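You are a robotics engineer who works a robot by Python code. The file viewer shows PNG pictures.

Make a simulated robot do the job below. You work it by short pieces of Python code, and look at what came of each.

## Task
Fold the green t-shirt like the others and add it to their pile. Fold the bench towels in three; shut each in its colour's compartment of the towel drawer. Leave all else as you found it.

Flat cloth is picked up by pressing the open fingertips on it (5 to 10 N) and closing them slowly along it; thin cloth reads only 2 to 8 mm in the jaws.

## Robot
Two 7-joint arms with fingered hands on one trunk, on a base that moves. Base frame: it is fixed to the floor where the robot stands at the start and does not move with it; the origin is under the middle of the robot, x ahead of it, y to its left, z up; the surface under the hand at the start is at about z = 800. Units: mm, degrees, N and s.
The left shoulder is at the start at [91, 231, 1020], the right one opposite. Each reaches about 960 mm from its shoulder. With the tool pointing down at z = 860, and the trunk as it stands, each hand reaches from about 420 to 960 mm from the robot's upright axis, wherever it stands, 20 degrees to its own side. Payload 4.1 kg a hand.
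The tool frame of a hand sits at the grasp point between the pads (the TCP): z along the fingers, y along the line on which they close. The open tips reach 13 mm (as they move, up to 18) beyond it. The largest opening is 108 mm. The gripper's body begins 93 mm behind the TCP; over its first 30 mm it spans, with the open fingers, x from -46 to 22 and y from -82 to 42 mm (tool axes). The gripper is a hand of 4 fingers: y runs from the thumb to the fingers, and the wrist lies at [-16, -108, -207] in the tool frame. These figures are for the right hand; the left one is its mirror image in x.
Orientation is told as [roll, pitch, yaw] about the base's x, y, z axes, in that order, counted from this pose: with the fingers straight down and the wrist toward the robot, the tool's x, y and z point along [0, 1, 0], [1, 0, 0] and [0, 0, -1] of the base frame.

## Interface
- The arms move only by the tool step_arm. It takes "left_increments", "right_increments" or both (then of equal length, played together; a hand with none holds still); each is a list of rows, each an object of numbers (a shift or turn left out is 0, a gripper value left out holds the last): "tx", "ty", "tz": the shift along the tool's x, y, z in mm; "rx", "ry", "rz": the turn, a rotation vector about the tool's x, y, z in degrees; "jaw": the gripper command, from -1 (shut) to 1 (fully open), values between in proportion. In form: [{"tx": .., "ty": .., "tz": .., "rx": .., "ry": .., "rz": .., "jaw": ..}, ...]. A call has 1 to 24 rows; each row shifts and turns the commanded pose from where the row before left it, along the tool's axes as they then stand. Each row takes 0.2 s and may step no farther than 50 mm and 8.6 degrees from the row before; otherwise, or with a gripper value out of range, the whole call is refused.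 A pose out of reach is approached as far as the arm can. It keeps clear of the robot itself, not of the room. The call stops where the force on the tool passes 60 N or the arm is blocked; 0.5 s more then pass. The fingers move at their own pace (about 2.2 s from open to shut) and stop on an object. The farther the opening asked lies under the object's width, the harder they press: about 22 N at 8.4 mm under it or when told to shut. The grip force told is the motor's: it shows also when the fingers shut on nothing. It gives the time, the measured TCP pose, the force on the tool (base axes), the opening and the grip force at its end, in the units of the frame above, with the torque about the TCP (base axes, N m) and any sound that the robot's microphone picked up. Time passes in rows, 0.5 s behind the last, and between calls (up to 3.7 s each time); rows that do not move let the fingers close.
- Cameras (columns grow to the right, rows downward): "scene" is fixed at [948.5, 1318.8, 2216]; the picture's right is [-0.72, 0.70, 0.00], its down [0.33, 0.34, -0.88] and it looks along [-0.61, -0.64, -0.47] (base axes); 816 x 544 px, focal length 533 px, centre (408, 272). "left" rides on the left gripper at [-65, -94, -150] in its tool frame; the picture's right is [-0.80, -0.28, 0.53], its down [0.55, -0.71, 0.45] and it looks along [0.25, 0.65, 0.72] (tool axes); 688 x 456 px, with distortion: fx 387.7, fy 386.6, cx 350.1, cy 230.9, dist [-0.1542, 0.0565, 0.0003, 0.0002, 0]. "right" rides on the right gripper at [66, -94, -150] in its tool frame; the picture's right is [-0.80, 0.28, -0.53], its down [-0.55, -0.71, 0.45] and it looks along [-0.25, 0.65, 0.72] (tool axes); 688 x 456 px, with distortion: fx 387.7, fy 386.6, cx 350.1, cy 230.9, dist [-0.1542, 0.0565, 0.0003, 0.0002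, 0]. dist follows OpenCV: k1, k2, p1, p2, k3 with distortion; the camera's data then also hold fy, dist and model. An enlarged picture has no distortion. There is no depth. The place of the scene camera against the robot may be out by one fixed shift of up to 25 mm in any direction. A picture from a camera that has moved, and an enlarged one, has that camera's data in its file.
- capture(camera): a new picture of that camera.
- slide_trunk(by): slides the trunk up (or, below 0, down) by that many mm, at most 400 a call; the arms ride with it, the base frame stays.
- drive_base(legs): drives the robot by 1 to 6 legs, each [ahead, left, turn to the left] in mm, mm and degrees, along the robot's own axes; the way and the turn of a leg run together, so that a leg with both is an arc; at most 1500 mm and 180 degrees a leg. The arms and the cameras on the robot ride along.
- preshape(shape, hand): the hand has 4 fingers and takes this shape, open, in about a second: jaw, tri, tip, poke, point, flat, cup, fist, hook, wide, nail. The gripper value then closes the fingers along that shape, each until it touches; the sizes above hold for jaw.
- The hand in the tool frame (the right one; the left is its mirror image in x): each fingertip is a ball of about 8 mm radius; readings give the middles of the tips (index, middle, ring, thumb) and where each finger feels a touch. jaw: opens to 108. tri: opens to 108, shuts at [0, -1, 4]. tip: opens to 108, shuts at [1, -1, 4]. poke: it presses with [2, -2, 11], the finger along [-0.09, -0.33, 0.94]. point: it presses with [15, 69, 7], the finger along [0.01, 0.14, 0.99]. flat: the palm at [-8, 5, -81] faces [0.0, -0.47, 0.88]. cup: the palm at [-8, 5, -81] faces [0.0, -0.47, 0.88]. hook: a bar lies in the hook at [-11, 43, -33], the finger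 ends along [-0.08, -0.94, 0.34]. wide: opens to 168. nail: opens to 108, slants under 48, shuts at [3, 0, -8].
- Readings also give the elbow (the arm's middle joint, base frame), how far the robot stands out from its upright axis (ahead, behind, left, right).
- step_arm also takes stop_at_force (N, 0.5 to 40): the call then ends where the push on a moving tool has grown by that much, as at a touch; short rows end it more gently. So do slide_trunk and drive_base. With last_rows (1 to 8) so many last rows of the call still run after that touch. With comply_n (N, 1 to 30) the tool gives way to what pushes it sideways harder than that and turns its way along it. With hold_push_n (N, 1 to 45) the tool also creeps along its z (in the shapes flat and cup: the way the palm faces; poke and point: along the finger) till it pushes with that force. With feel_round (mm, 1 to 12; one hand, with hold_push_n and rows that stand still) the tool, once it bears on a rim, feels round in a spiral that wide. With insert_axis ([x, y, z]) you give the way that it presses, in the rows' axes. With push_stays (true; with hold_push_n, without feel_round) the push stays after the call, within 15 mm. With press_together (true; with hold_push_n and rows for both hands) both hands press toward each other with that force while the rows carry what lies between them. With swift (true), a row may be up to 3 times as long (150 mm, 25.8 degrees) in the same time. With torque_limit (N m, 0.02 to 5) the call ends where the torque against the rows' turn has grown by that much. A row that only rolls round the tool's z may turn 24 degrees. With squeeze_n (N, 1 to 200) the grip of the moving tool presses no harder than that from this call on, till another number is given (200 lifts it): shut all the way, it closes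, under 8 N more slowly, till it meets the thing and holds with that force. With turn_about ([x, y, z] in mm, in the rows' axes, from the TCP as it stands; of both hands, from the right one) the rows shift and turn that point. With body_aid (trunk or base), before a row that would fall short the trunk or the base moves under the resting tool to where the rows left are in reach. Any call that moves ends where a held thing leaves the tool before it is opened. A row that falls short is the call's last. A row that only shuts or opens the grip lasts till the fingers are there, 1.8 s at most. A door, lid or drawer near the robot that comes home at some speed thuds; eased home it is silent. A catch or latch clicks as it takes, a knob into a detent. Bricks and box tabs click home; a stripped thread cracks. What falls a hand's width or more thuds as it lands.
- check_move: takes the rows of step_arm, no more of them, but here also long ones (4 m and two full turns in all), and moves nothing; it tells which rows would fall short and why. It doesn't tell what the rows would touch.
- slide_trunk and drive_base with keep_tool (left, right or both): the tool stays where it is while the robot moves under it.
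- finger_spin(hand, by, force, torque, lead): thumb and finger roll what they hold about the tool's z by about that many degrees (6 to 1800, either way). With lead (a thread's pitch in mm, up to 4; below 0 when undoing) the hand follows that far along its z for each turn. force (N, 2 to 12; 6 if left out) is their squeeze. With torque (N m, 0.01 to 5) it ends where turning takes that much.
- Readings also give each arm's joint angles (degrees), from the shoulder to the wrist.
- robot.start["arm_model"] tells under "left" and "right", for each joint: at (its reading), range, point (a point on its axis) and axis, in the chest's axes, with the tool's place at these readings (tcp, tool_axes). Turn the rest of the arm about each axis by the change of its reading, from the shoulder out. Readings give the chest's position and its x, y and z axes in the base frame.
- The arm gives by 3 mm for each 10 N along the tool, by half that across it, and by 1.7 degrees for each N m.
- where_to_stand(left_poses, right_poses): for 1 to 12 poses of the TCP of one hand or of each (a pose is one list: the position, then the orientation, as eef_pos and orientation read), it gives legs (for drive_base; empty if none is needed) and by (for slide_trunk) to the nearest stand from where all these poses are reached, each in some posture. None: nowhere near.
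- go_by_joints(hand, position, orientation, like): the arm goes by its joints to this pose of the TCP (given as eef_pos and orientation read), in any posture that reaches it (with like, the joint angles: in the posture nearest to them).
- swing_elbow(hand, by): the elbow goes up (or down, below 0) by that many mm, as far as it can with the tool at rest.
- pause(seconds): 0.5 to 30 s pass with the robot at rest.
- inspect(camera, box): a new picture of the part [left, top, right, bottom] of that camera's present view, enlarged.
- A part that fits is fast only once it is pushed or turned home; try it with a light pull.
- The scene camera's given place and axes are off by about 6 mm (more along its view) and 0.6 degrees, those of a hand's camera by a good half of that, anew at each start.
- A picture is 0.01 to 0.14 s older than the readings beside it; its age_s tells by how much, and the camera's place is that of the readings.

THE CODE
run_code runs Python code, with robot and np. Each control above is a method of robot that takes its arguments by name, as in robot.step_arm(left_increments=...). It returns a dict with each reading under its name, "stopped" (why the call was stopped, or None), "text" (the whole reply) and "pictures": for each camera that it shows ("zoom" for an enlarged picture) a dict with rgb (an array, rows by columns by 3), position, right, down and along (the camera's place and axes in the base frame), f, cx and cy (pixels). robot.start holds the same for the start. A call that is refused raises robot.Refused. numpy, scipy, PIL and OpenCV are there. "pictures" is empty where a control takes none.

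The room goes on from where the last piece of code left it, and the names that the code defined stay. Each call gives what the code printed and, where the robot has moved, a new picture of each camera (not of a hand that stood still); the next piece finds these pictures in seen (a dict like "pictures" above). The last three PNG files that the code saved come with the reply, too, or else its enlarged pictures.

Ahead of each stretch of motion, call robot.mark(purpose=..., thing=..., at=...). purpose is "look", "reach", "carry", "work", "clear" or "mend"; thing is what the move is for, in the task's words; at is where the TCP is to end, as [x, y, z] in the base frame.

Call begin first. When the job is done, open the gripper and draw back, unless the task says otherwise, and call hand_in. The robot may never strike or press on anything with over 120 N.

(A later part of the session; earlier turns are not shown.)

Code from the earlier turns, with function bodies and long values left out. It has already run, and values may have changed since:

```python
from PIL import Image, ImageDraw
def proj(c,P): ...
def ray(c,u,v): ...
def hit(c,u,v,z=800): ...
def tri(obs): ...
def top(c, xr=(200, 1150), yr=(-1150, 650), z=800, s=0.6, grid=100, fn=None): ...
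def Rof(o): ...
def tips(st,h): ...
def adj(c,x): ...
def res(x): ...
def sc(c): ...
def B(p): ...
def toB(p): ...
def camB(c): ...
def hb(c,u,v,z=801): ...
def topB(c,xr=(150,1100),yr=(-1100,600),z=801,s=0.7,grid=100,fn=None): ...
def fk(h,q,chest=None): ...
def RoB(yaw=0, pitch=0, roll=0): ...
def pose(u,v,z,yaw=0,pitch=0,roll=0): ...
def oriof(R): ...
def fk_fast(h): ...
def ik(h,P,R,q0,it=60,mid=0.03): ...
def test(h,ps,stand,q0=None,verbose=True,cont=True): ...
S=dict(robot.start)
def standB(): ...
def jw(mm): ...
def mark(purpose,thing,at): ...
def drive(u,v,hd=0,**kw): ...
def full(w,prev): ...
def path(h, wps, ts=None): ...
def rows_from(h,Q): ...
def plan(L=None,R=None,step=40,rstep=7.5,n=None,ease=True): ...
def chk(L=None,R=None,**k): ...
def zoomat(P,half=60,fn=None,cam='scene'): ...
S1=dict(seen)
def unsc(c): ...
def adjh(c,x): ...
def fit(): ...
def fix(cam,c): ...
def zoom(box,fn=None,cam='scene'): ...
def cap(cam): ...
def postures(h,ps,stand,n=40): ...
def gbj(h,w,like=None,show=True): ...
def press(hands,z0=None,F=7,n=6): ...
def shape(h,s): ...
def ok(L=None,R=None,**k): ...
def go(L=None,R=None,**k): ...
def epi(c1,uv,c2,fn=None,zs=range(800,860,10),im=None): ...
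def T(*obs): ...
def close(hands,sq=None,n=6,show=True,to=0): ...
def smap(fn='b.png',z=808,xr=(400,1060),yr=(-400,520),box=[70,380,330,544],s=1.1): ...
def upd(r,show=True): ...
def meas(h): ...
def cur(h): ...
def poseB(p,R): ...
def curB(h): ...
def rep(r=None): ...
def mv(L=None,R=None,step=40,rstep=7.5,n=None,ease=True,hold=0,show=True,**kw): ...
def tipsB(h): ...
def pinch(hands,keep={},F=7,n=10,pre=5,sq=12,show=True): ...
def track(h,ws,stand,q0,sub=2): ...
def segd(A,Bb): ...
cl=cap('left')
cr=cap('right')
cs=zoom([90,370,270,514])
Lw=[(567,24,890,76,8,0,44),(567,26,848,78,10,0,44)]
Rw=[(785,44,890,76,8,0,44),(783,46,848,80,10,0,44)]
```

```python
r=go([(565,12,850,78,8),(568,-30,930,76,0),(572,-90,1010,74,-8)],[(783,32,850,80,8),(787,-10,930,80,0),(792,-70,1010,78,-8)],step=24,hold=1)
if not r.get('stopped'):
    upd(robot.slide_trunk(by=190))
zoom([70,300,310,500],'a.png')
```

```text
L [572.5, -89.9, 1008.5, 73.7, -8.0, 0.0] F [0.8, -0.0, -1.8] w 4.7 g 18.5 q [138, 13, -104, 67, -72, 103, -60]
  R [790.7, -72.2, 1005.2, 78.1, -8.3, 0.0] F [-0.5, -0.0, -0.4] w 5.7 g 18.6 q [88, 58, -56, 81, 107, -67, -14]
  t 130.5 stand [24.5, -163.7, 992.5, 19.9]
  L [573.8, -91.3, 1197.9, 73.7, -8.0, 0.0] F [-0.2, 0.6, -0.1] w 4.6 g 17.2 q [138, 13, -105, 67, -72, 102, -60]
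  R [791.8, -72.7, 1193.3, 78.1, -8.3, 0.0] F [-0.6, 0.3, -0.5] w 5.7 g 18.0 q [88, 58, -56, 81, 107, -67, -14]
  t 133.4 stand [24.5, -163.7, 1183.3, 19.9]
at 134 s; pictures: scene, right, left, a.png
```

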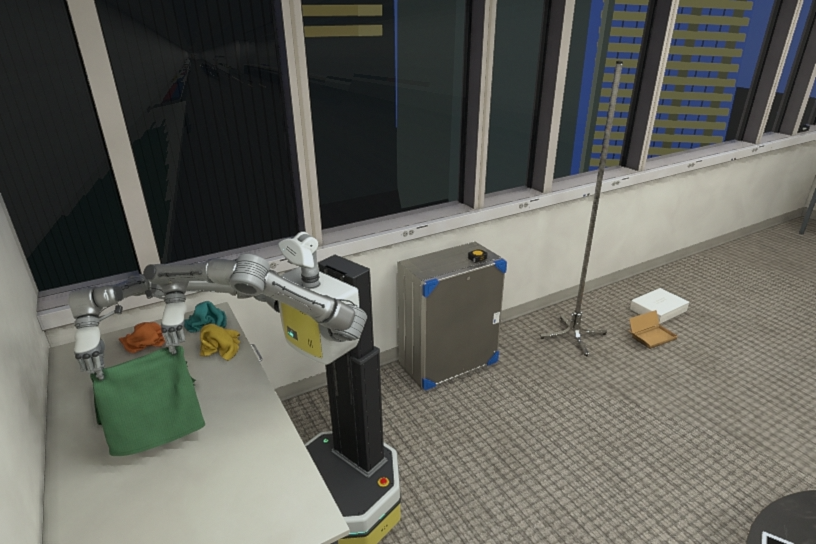

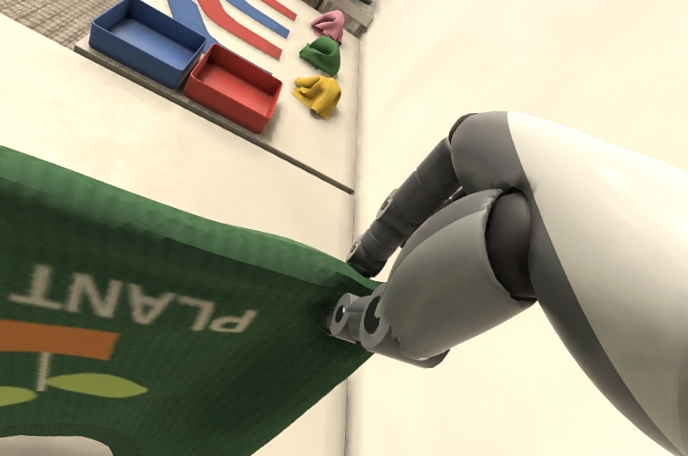

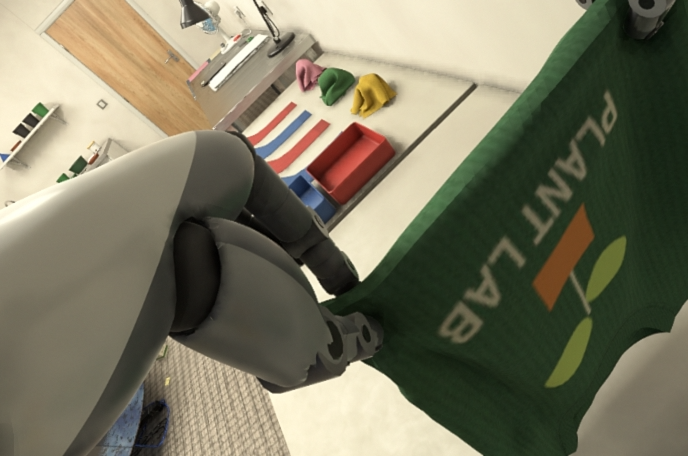

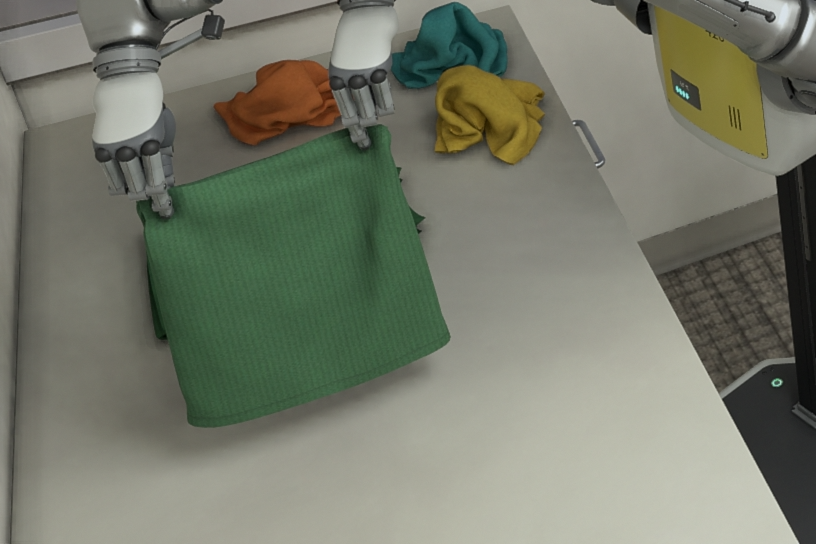

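```python
def pair(c,ang,d,z):
    e=np.array([np.cos(np.radians(ang)),np.sin(np.radians(ang))])*d/2
    return (*(np.array(c)-e),z),(*(np.array(c)+e),z)
Lw=[];Rw=[]
for t in (0.25,0.5,0.75,1):
    c=np.array([683,-82])*(1-t)+np.array([530,20])*t;ang=5+(-68-5)*t
    a,b=pair(c,ang,219,1197)
    Lw.append((*a,74+(20-74)*t,-8-7*t));Rw.append((*b,78+(10-78)*t,-8-7*t))
r=go(Lw,Rw,step=26,rstep=5,hold=1)
if not r.get('stopped'): drive(-5,-475,0)
cp=zoom([80,320,260,440],'a.png')
```

```text
L [487.1, 121.6, 1196.0, 20.4, -15.0, 0.2] F [0.5, -0.3, -1.3] w 4.1 g 17.9 q [136, 66, -104, 124, -103, 67, -89]
  R [570.1, -80.0, 1199.7, 10.3, -15.1, -0.1] F [0.3, 0.4, -1.3] w 4.7 g 17.9 q [103, 60, -70, 142, 66, -103, 110]
  t 138.4 stand [24.6, -163.8, 1184.2, 19.9]
  L [525.8, -361.4, 1197.4, 0.7, -15.1, 0.1] F [0.0, -1.3, -1.1] w 3.5 g 18.1 q [136, 66, -104, 124, -103, 67, -89]
  R [537.2, -579.0, 1200.3, -9.4, -15.0, -0.2] F [0.2, 0.4, -0.7] w 4.7 g 17.9 q [103, 60, -70, 142, 66, -103, 110]
  t 141.2 stand [-3.3, -473.6, 1183.9, 0.2]
at 142 s; pictures: scene, right, left, a.png
```

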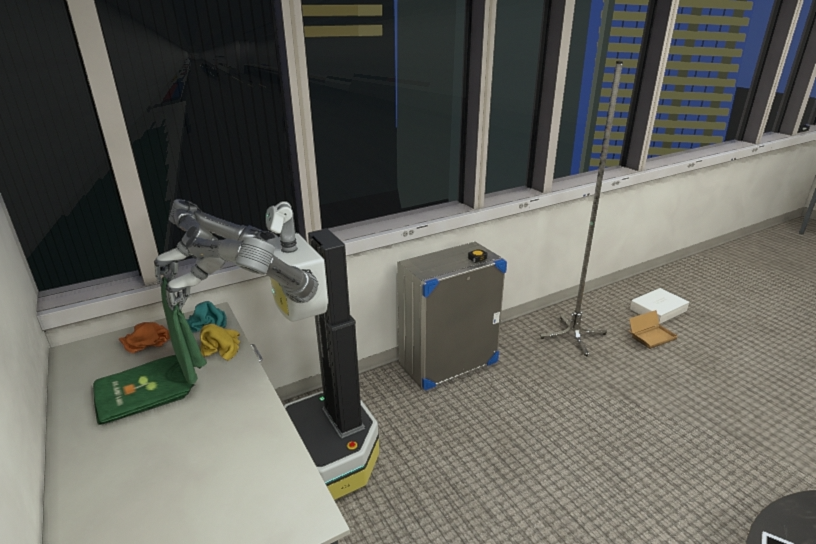

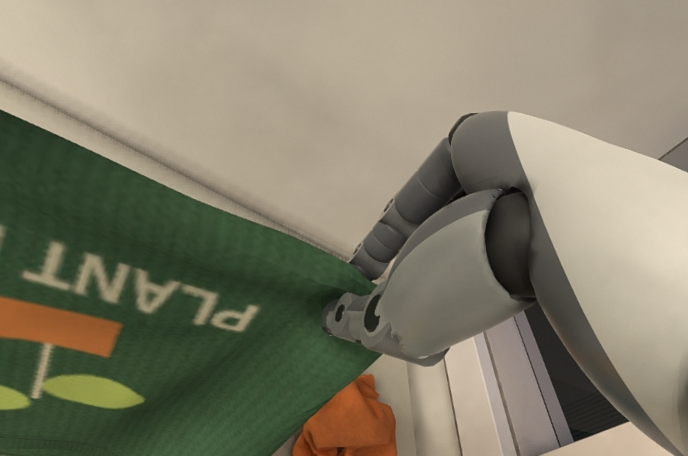

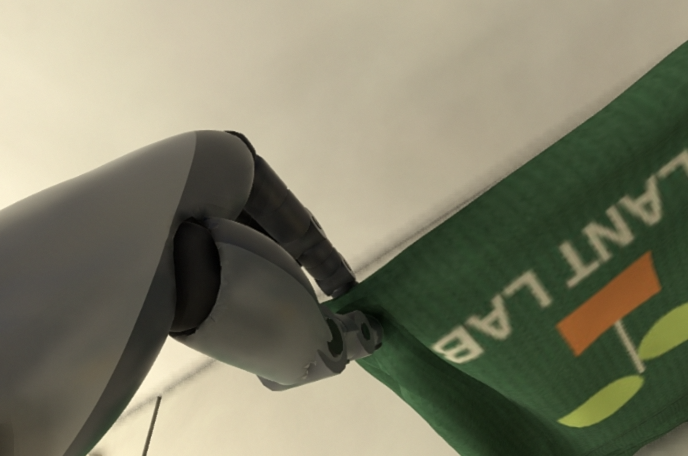

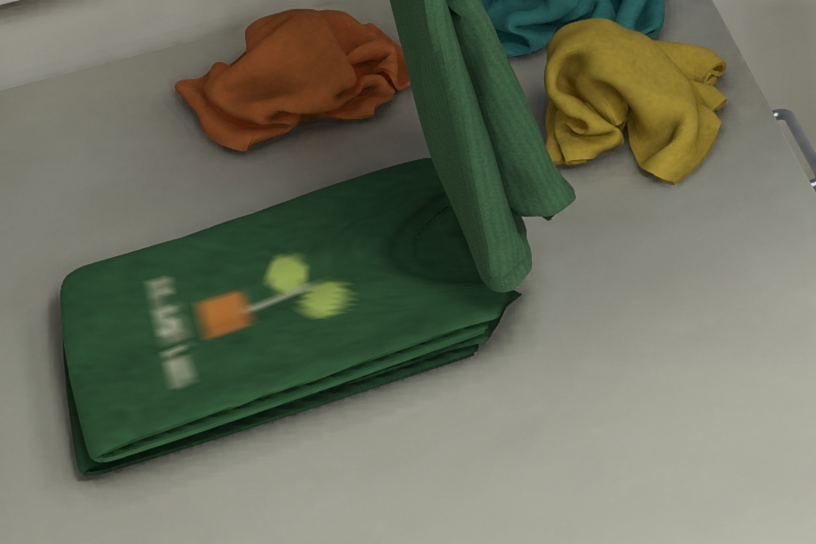

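```python
def hitv(c,uv,v=None,u=None):
    p=toB(c['position']);d=toB(ray(c,*uv));t=(v-p[1])/d[1] if v is not None else (u-p[0])/d[0];return p+d*t
print('hem',hitv(cp,(500,290),-332).round(),'shoulder',hitv(cp,(570,205),-345).round())
print([hb(cp,*uv,831).round().tolist() for uv in [(97,452),(66,278),(488,321),(425,160),(250,212),(290,388)]])
topB(cp,xr=(450,950),yr=(-720,-250),z=831,s=1.4,grid=50,fn='a.png')
Lw=[(500,-364,1150,2,-12),(560,-364,1095,2,-8),(680,-364,990,2,-2),(790,-364,905,3,5),(848,-364,862,4,12)]
Rw=[(507,-583,1152,-8,-12),(567,-583,1097,-8,-8),(687,-583,992,-8,-2),(797,-583,907,-8,5),(855,-583,862,-8,12)]
print(ok(Lw,Rw))
```

```text
hem [ 545. -332.  870.] shoulder [ 475. -345.  924.]
[[864.0, -340.0, 831.0], [876.0, -599.0, 831.0], [560.0, -347.0, 831.0], [571.0, -621.0, 831.0], [724.0, -619.0, 831.0], [720.0, -342.0, 831.0]]
CHECK: ['right hand would fall short: row 2 (row 2: joint 4, 6 at its end (1 is at the shoulder); short by 33.0 mm and 2.0 degrees; another posture of the arm reaches the last pose; with body_aid the robot looks for a place from which the rows are in reach)']
False
at 143 s; pictures: scene, a.png
```

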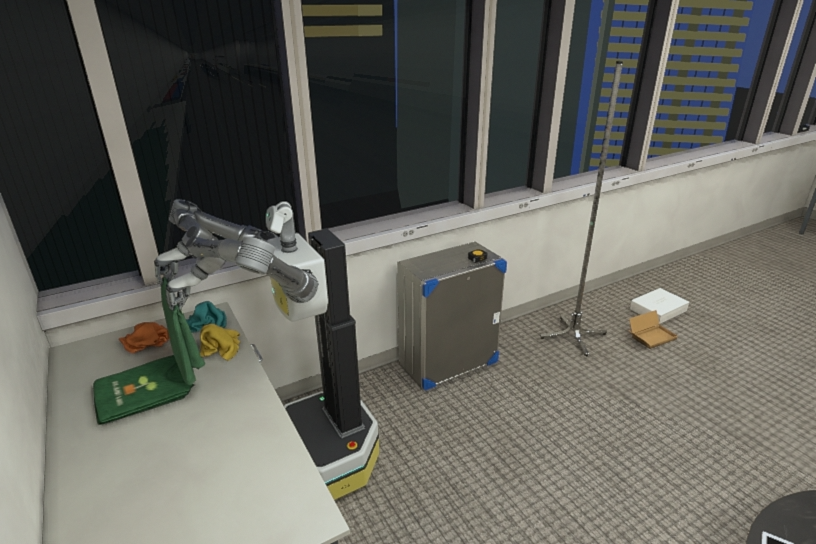

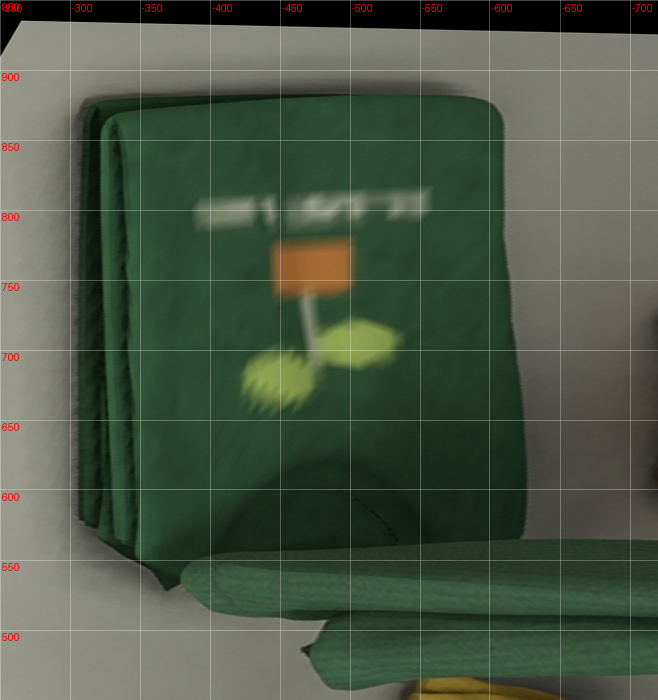

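```python
Lw=[(512,-367,1145,2,-6),(555,-367,1085,2,-4),(680,-367,975,2,0),(790,-367,900,3,5),(835,-367,872,4,10)]
Rw=[(520,-586,1147,-8,-3),(562,-586,1087,-8,-2),(687,-586,977,-8,0),(797,-586,902,-8,5),(842,-586,872,-8,10)]
go(Lw,Rw,step=24,hold=1)
cp=zoom([80,320,260,440],'a.png');topB(cp,xr=(450,950),yr=(-720,-250),z=845,s=1.4,grid=50,fn='b.png')
```

```text
L [835.9, -367.3, 872.5, 4.2, 10.0, 0.2] F [0.4, -0.3, -0.2] w 4.1 g 17.8 q [87, 24, -99, 30, -81, 52, -150]
  R [842.1, -587.1, 872.9, -7.7, 9.7, -0.1] F [-0.6, 0.2, -0.2] w 5.0 g 18.1 q [80, 27, -83, 56, 66, -61, 61]
  t 150.6 stand [-3.3, -473.4, 1182.6, 0.2]
at 151 s; pictures: scene, right, left, a.png, b.png
```

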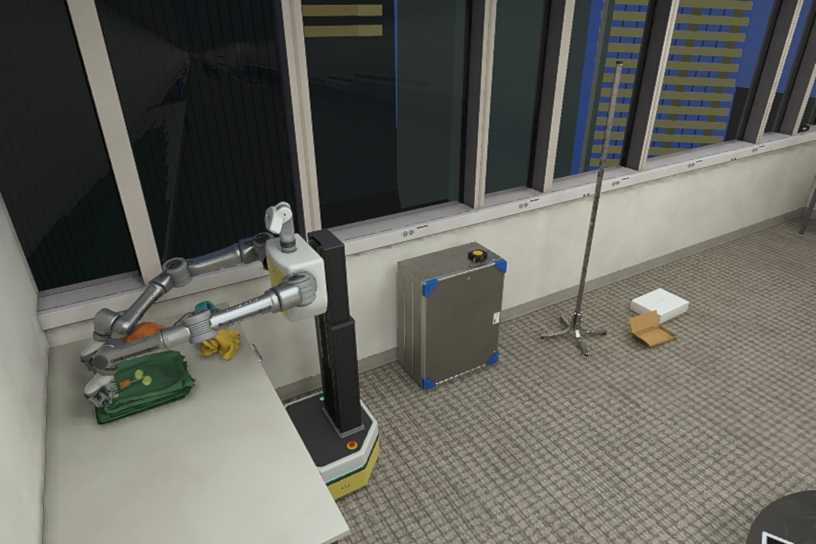

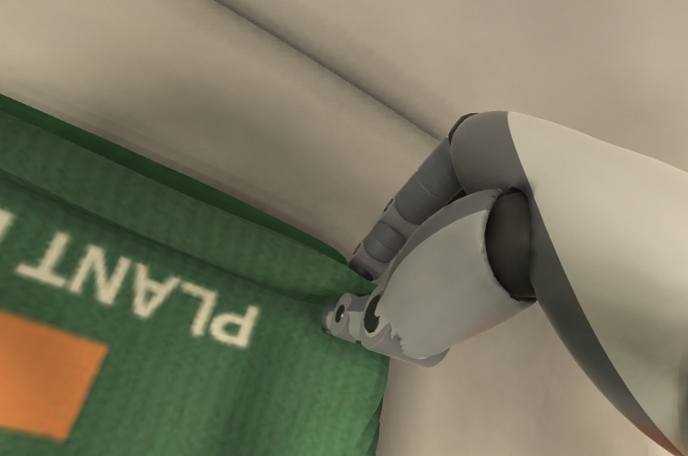

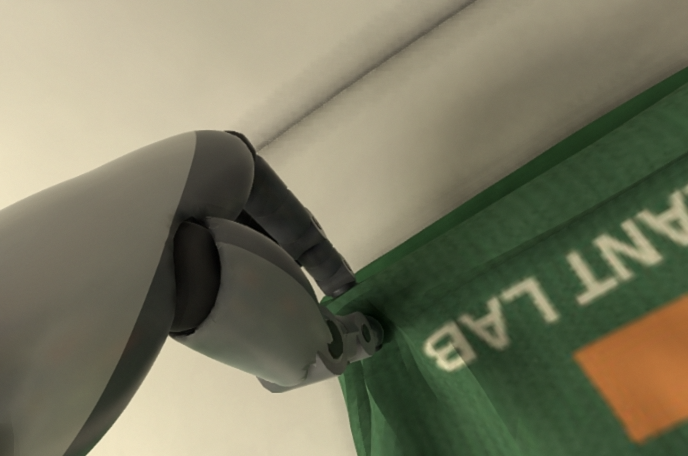

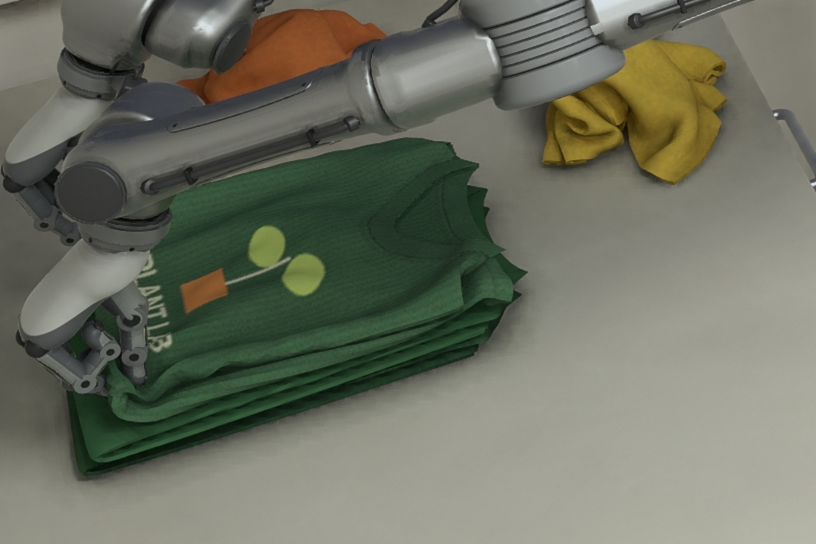

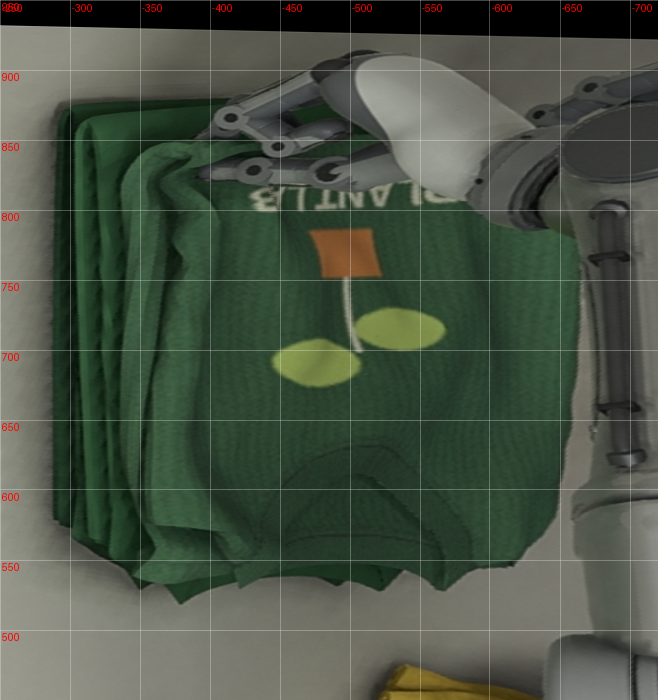

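```python
go([(848,-365,864,4,12)],[(855,-584,864,-8,12)],n=3,show=False)
mark('clear','green t-shirt',(820,-365,1000))
go([(850,-365,864,4,12,0,16),(858,-365,868,4,10,0,36),(862,-365,905,4,4,0,50),(800,-330,1010,6,0,0,60),(660,-230,1060,10,0,0,60)],
   [(857,-584,864,-8,12,0,16),(865,-584,868,-8,10,0,36),(869,-584,905,-8,4,0,50),(800,-600,1010,-4,0,0,60),(640,-640,1060,0,0,0,60)],step=38,hold=1)
cp=zoom([80,320,260,440],'a.png');topB(cp,xr=(450,950),yr=(-720,-250),z=855,s=1.4,grid=50,fn='b.png')
```

```text
L [659.2, -231.4, 1060.2, 9.9, 0.0, 0.2] F [0.6, 0.1, -0.4] w 61.8 g 0.1 q [121, 64, -123, 98, -95, 48, -110]
  R [642.2, -639.7, 1062.9, -0.2, -0.2, -0.1] F [-0.2, -0.0, -0.1] w 57.0 g 0.1 q [87, 65, -78, 124, 60, -76, 84]
  t 157.3 stand [-3.4, -473.5, 1184.1, 0.2]
at 157 s; pictures: scene, right, left, a.png, b.png
```

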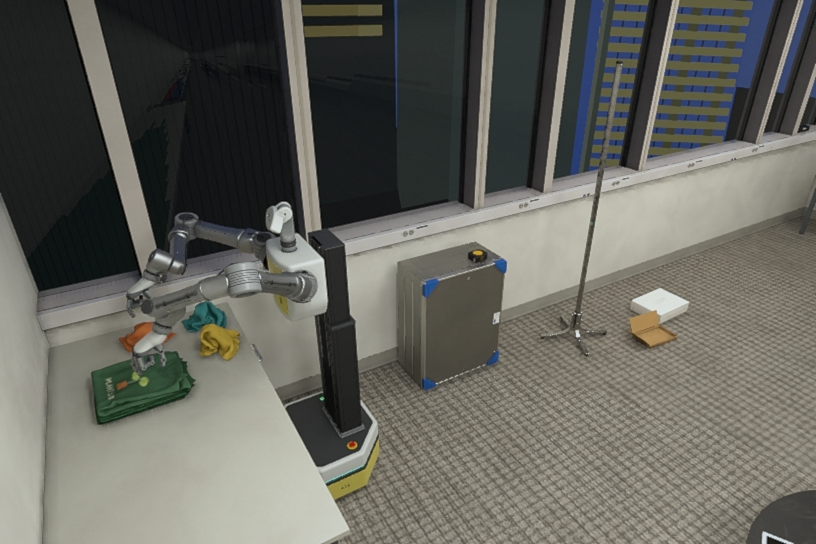

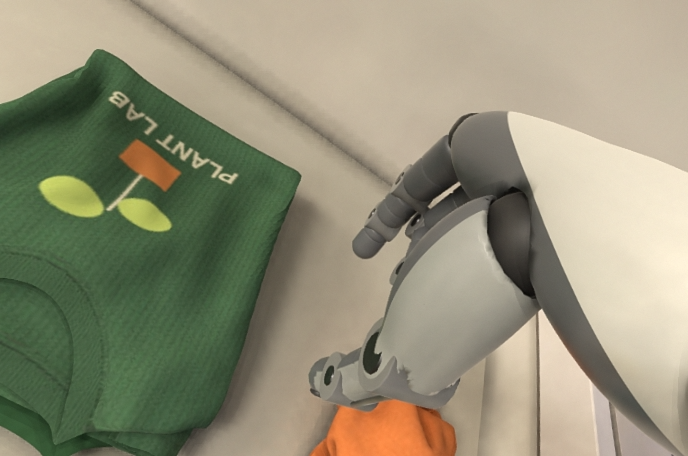

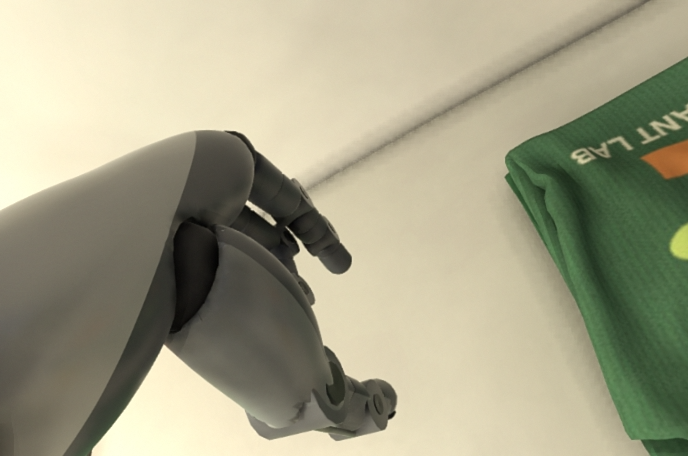

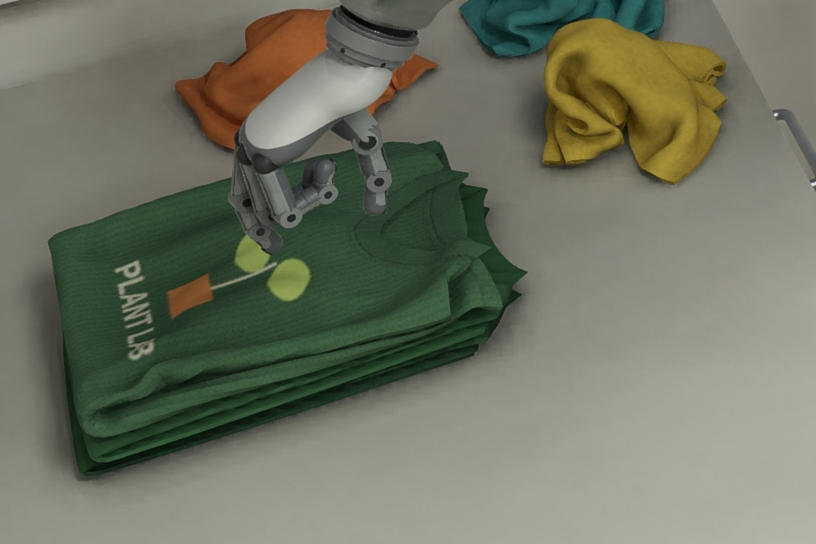

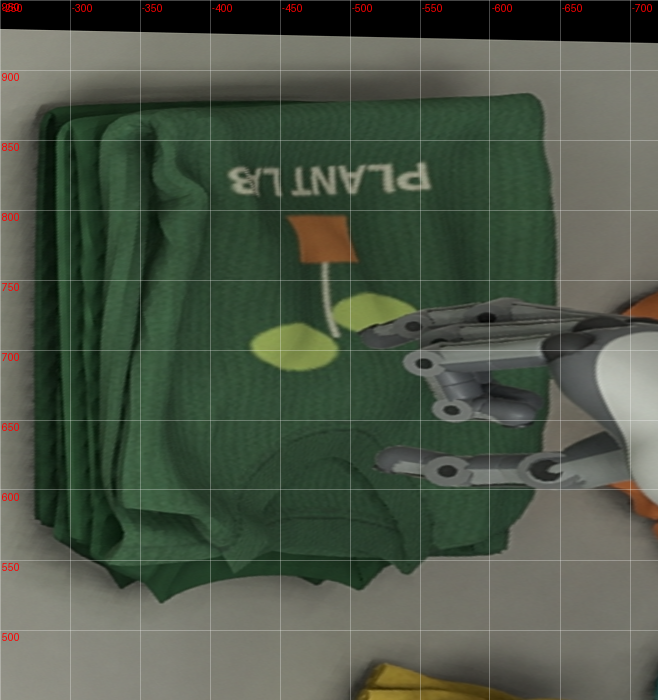

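```python
r1=fix('right',S1['right'])
Image.fromarray(r1['rgb'][200:456,30:420]).resize((1170,768),Image.LANCZOS).save('a.png')
zh=zoom([238,335,280,370],'b.png')
zt=zoom([110,290,260,375],'c.png')
```

```text
at 157 s; pictures: a.png, b.png, c.png
```

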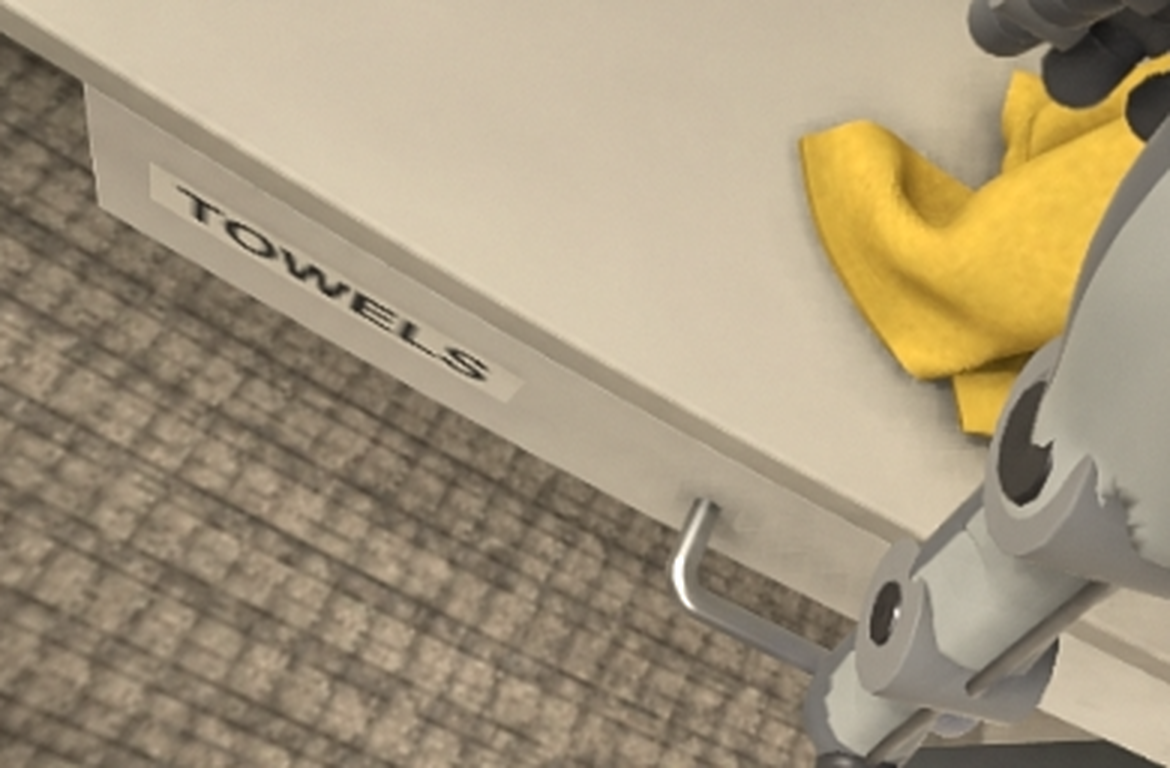

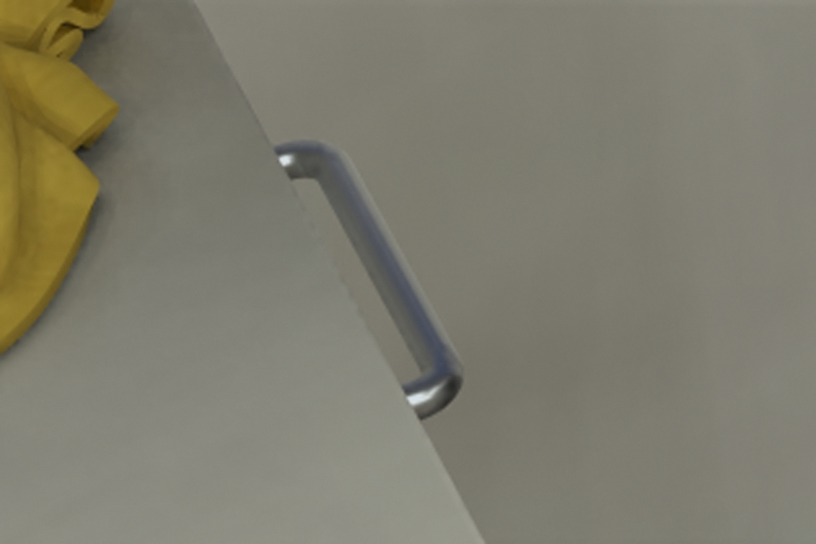

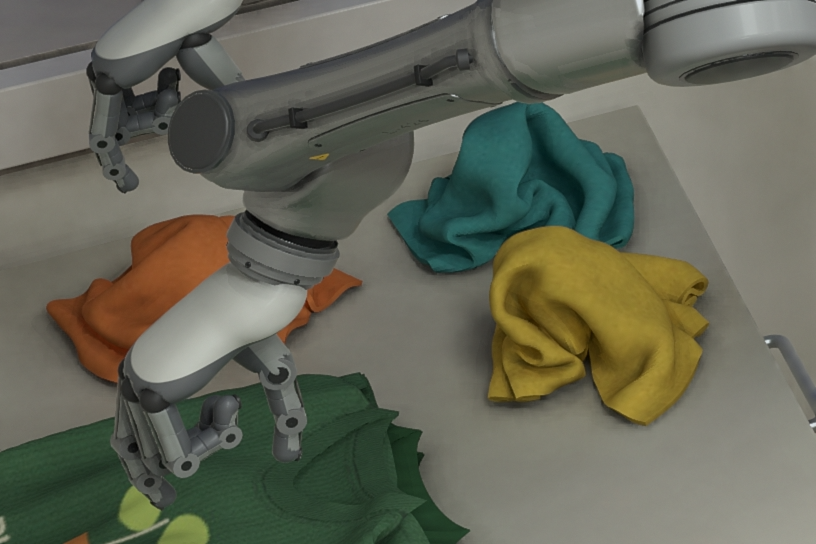

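```python
def A(x,y): return (30+x/3,200+y/3)
P,e=T((r1,A(683,592)),(zh,(446,384)));print('left bend',P,e)
print('right bend',hb(zh,330,158,P[2]).round(1),'bar',hb(zh,385,262,P[2]).round(1),hb(r1,*A(770,643),P[2]).round(1))
Pp=hb(r1,*A(708,508),P[2]);print('post foot',Pp.round(1))
print('front',hitv(r1,A(100,205),u=Pp[0]).round(),hitv(r1,A(85,82),u=Pp[0]).round(),'edge',hb(r1,*A(400,250),800).round(),hitv(r1,A(400,275),u=257).round())
print('bench edge',hb(zh,340,285,800).round())
```

```text
left bend [ 218.7 -556.1  713.7] [2.5 2.5]
right bend [ 218.9 -689.7  713.7] bar [ 219.3 -627.6  713.7] [ 213.3 -595.8  713.7]
post foot [ 250.2 -550.8  713.7]
front [ 250. -289.  674.] [ 250. -290.  781.] edge [ 249. -402.  800.] [ 257. -404.  757.]
bench edge [ 256. -501.  800.]
at 157 s; pictures: none, as the robot has not moved
```

```python
qR=S['right_joint angles']
for st_ in [(-560,-400,993,0),(-560,-400,1100,0),(-560,-300,1100,0),(-500,-250,1100,0),(-620,-400,1000,0),(-450,-200,1100,0),(-480,-300,1184,0)]:
  for p in (-60,):
    Rp=[(st_[0]+645,st_[1]-166,st_[2]-120,0,0,0),(130,-622,780,0,p,0),(225,-622,710,0,p,0),(35,-622,710,0,p,0),(-160,-622,710,0,p,0)]
    e,pp,Q=track('right',Rp,st_,qR,sub=3)
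    print(st_,p,e.round(),Q[6].round(),Q[-1].round(),pp[6,1].round(),pp[-1,1].round())
```

```text
(-560, -400, 993, 0) -60 [0. 0. 0. 0. 0. 0. 0. 0. 0. 0. 0. 0. 0.] [ 52.  50. -85.  82. -50. -60. 133.] [ 21.  63. -96. 132. -79. -95. 112.] [-207. -868.  857.] [-381. -957.  811.]
(-560, -400, 1100, 0) -60 [0. 0. 0. 0. 0. 0. 0. 0. 0. 0. 0. 0. 0.] [ 47.  40. -87.  64. -60. -60. 146.] [ 17.  56. -95. 113. -81. -94. 123.] [-210. -825.  908.] [-396. -932.  874.]
(-560, -300, 1100, 0) -60 [0. 0. 0. 0. 0. 0. 0. 0. 0. 0. 0. 0. 0.] [ 42.  48. -79.  60. -72. -52. 157.] [  7.  69. -83. 110. -86. -85. 138.] [-243. -770.  914.] [-453. -882.  937.]
(-500, -250, 1100, 0) -60 [0. 0. 0. 0. 0. 0. 0. 0. 0. 0. 0. 0. 0.] [ 36.  56. -77.  70. -75. -55. 158.] [  0.  75. -84. 109. -91. -89. 146.] [-230. -769.  929.] [-427. -849.  973.]
(-620, -400, 1000, 0) -60 [0. 0. 0. 0. 0. 0. 0. 0. 0. 0. 0. 0. 0.] [ 54.  43. -82.  67. -53. -52. 139.] [ 24.  62. -88. 127. -72. -88. 114.] [-245. -831.  853.] [-425. -953.  821.]
(-450, -200, 1100, 0) -60 [0. 0. 0. 0. 0. 0. 0. 0. 0. 0. 0. 0. 0.] [ 30.  64. -77.  75. -78. -58. 163.] [ -5.  80. -84. 105. -95. -94. 155.] [-220. -753.  948.] [-401. -809. 1004.]
(-480, -300, 1184, 0) -60 [0. 0. 0. 0. 0. 0. 0. 0. 0. 0. 0. 0. 0.] [ 35.  45. -85.  60. -75. -63. 160.] [  3.  61. -91.  96. -92. -95. 145.] [-196. -768.  961.] [-396. -855.  970.]
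at 157 s; pictures: none, as the robot has not moved
```

```python
cs=cap('scene')
for n,uv in dict(case_fl=(425,392),case_fr=(499,364),case_back=(407,368),wall1=(285,398),wall2=(560,312),stand=(572,340),box=(650,335),round_=(760,540)).items(): print(n,hb(cs,*uv,0).round())
print('sill',[hitv(cs,uv,v=-1000).round().tolist() for uv in [(45,330),(45,318),(40,300),(330,262)]])
zoom([20,270,200,390],'a.png')
```

```text
case_fl [-755. -693.    0.]
case_fr [-1330.  -682.     0.]
case_back [-776. -957.    0.]
wall1 [   20. -1082.     0.]
wall2 [-2147.  -958.     0.]
stand [-1953.  -637.     0.]
box [-2483.  -398.     0.]
round_ [-1542.   937.     0.]
sill [[1038.0, -1000.0, 902.0], [1022.0, -1000.0, 959.0], [1015.0, -1000.0, 1049.0], [-317.0, -1000.0, 890.0]]
at 157 s; pictures: a.png
```

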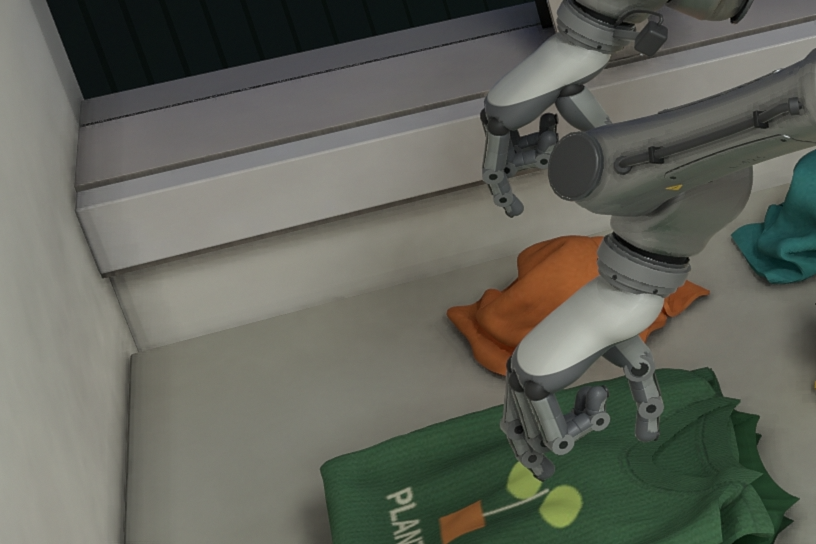

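```python
mark('reach','towel drawer',(225,-622,712))
drive(-500,-260,0)
T1=dict(right=cap('right'),left=cap('left'))
TZ1=zoom([230,60,620,330],'a.png','right')
TS=zoom([110,290,260,375],'b.png')
```

```text
L [170.5, -22.5, 1059.3, 9.6, 0.1, 0.2] F [-0.3, 0.3, -0.2] w 61.8 g 0.0 q [121, 64, -123, 98, -95, 47, -110]
  R [149.5, -429.4, 1060.7, -0.5, -0.2, -0.2] F [-0.2, -0.8, -0.2] w 57.0 g 0.1 q [87, 65, -78, 124, 60, -76, 84]
  t 161.0 stand [-497.7, -258.6, 1183.3, -0.1]
at 161 s; pictures: scene, right, left, a.png, b.png
```

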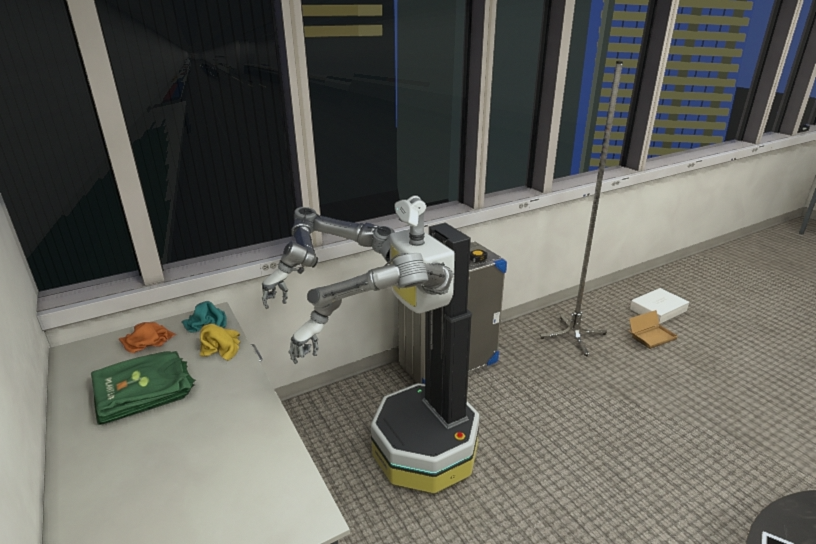

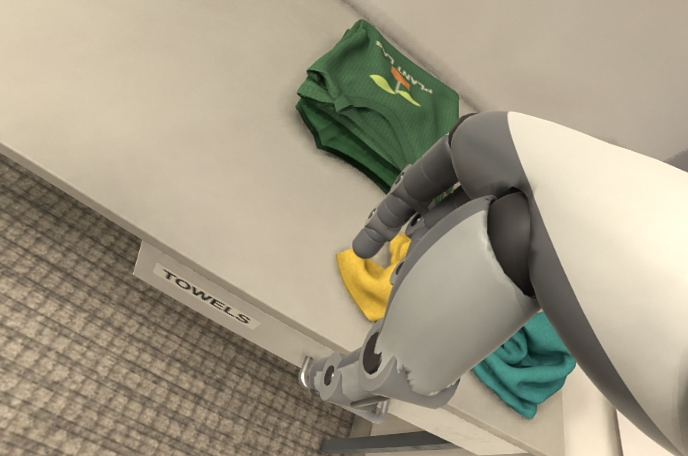

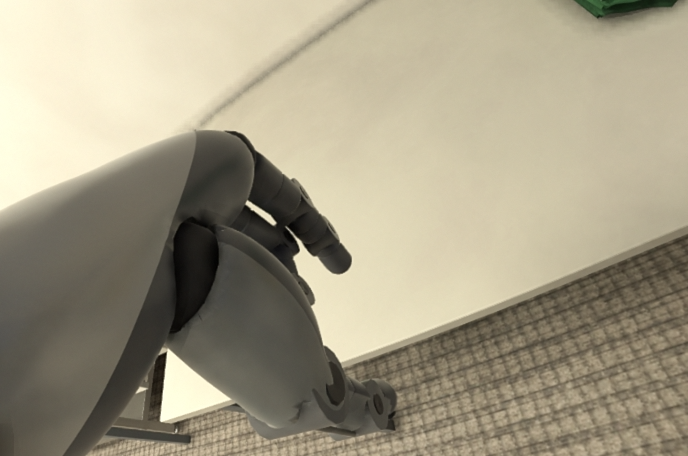

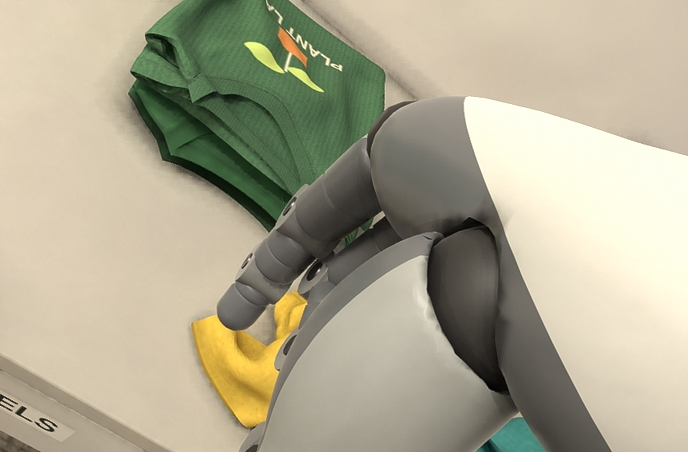

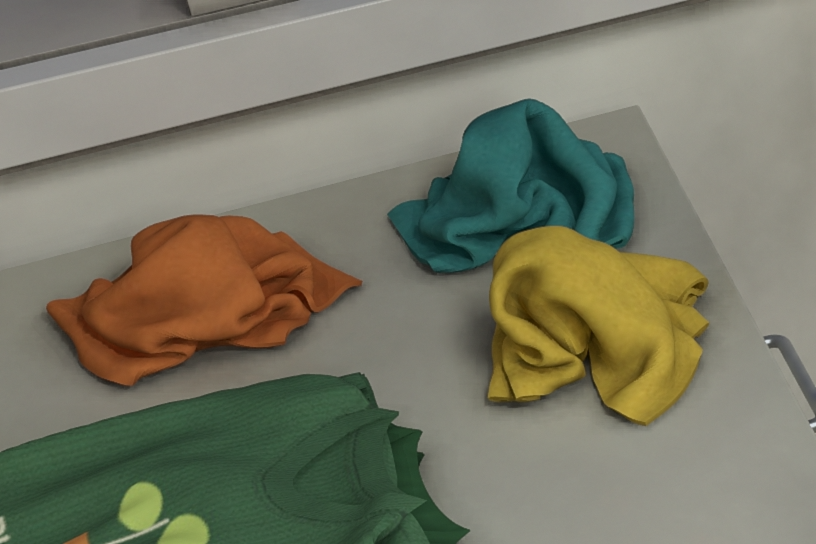

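```python
upd(robot.slide_trunk(by=-85),show=False)
shape('right','jaw')
Rw=[(130,-560,870,0,-30,0,80),(150,-612,752,0,-62,0,52)]
print(ok(R=Rw+[(228,-612,708),(30,-612,708),(-160,-612,708)]))
go(R=Rw,step=42,hold=1)
print(tipsB('right'))
HZ=zoom([200,150,480,400],'a.png','right');zh2=zoom([238,325,300,375],'b.png')
```

```text
right jaw [[8.6, 60.7, 4.0], [-11.0, 55.7, 5.4], [-29.1, 52.7, 1.4], [-7.5, -61.6, 2.3]] 103.0
True
  L [168.6, -23.3, 974.5, 9.6, 0.1, 0.2] F [0.1, 0.4, 1.1] w 61.8 g 0.0 q [121, 64, -124, 98, -95, 47, -110]
  R [150.1, -613.5, 752.6, 0.1, -62.0, 0.2] F [0.1, 0.4, 0.6] w 52.7 g 0.0 q [29, 65, -76, 92, -72, -64, 146]
  t 166.1 stand [-497.7, -258.7, 1099.5, -0.1]
[[ 170.3 -604.1  780.6]
 [ 169.4 -623.9  780.7]
 [ 166.2 -640.   782.1]
 [ 137.2 -616.6  721.6]]
at 166 s; pictures: scene, right, left, a.png, b.png
```

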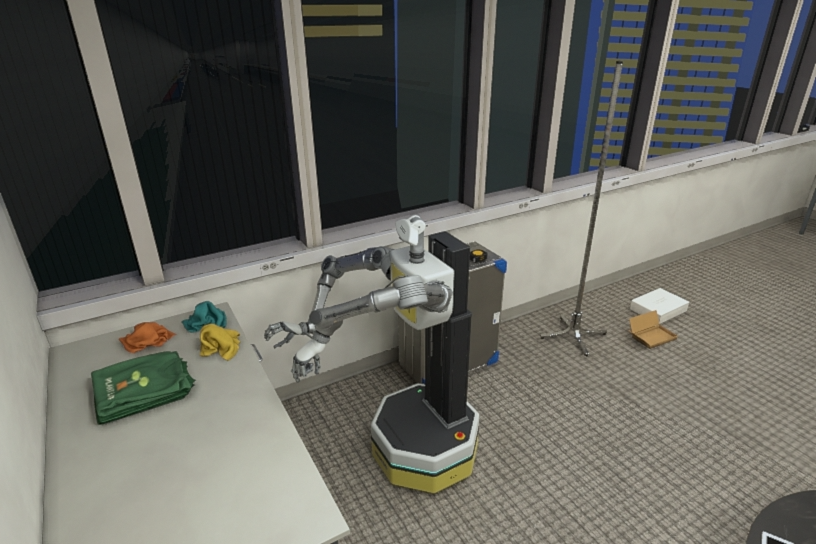

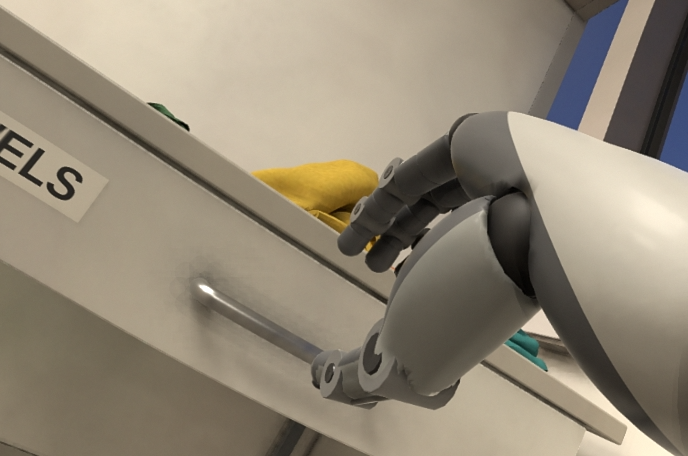

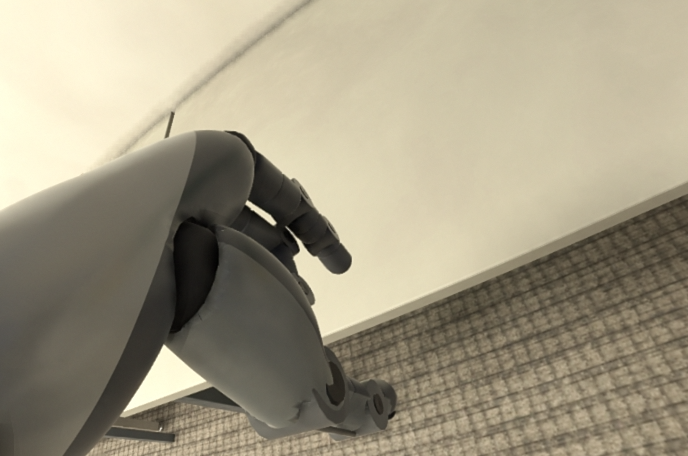

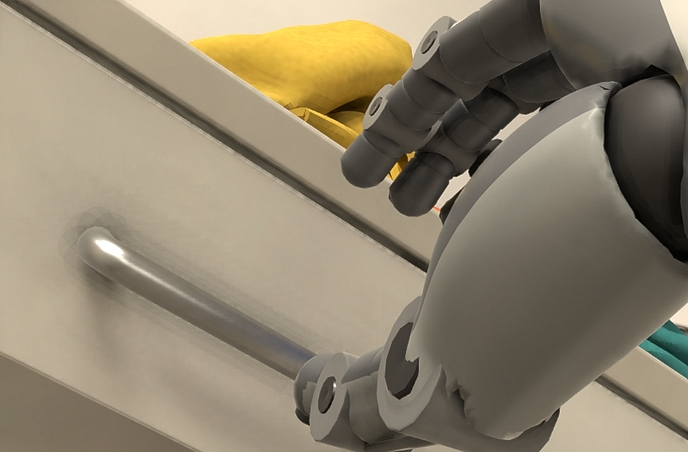

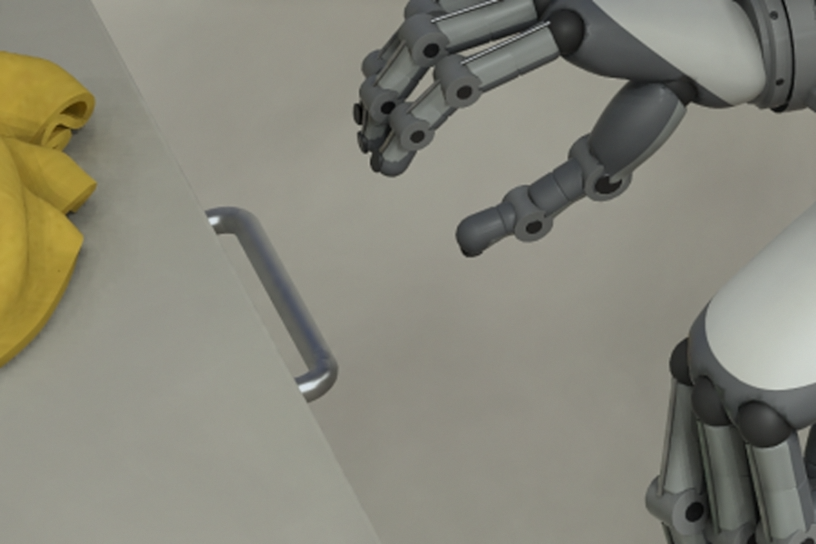

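```python
print(T((HZ,(103,249)),(zh,(446,384)),(r1,A(683,592))),hitv(HZ,(200,307),u=218).round(1),hitv(HZ,(280,355),u=218).round(1),T((HZ,(92,238)),(r1,A(708,508))))
go(R=[(185,-613,726,0,-70,0,38),(225,-613,711,0,-72,0,36)],step=20,hold=1,stop_at_force=10)
close(['right'],30,n=3)
print(tipsB('right'));zoom([238,325,300,375],'b.png')
```

```text
(array([ 218.7, -554.8,  714.2]), array([1.4, 2.8, 2.4])) [ 218.  -592.1  712.3] [ 218.  -626.5  711.1] (array([ 250.4, -549.7,  712.7]), array([1.3, 1.3]))
  L [168.8, -23.1, 974.3, 9.6, 0.1, 0.2] F [0.4, -0.0, -0.8] w 61.8 g 0.1 q [121, 64, -124, 98, -95, 47, -110]
  R [224.7, -611.6, 710.5, 0.2, -71.7, -0.1] F [0.5, -0.5, 0.8] w 37.3 g 0.0 q [34, 50, -77, 64, -82, -68, 161]
  t 170.1 stand [-497.7, -258.7, 1100.6, -0.1]
  | right_touch: [[8.0, 5.2, -4.8], [-7.6, 4.0, -4.0], [-28.4, 7.6, -6.4], [2.4, -1.5, -6.1]]
  L [169.1, -23.6, 974.6, 9.6, 0.1, 0.2] F [-0.2, 0.3, -0.8] w 61.8 g 0.0 q [121, 64, -124, 98, -95, 47, -110]
  R [224.6, -610.7, 707.8, -0.2, -72.0, 0.3] F [3.3, -0.8, 0.3] w 7.5 g 21.9 q [34, 50, -77, 63, -82, -68, 162]
  t 172.6 stand [-497.6, -258.7, 1099.8, -0.1]
[[ 228.9 -600.6  712.6]
 [ 227.4 -620.3  712.3]
 [ 225.8 -638.1  716.6]
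 [ 223.7 -608.5  703.6]]
at 173 s; pictures: scene, right, b.png
```

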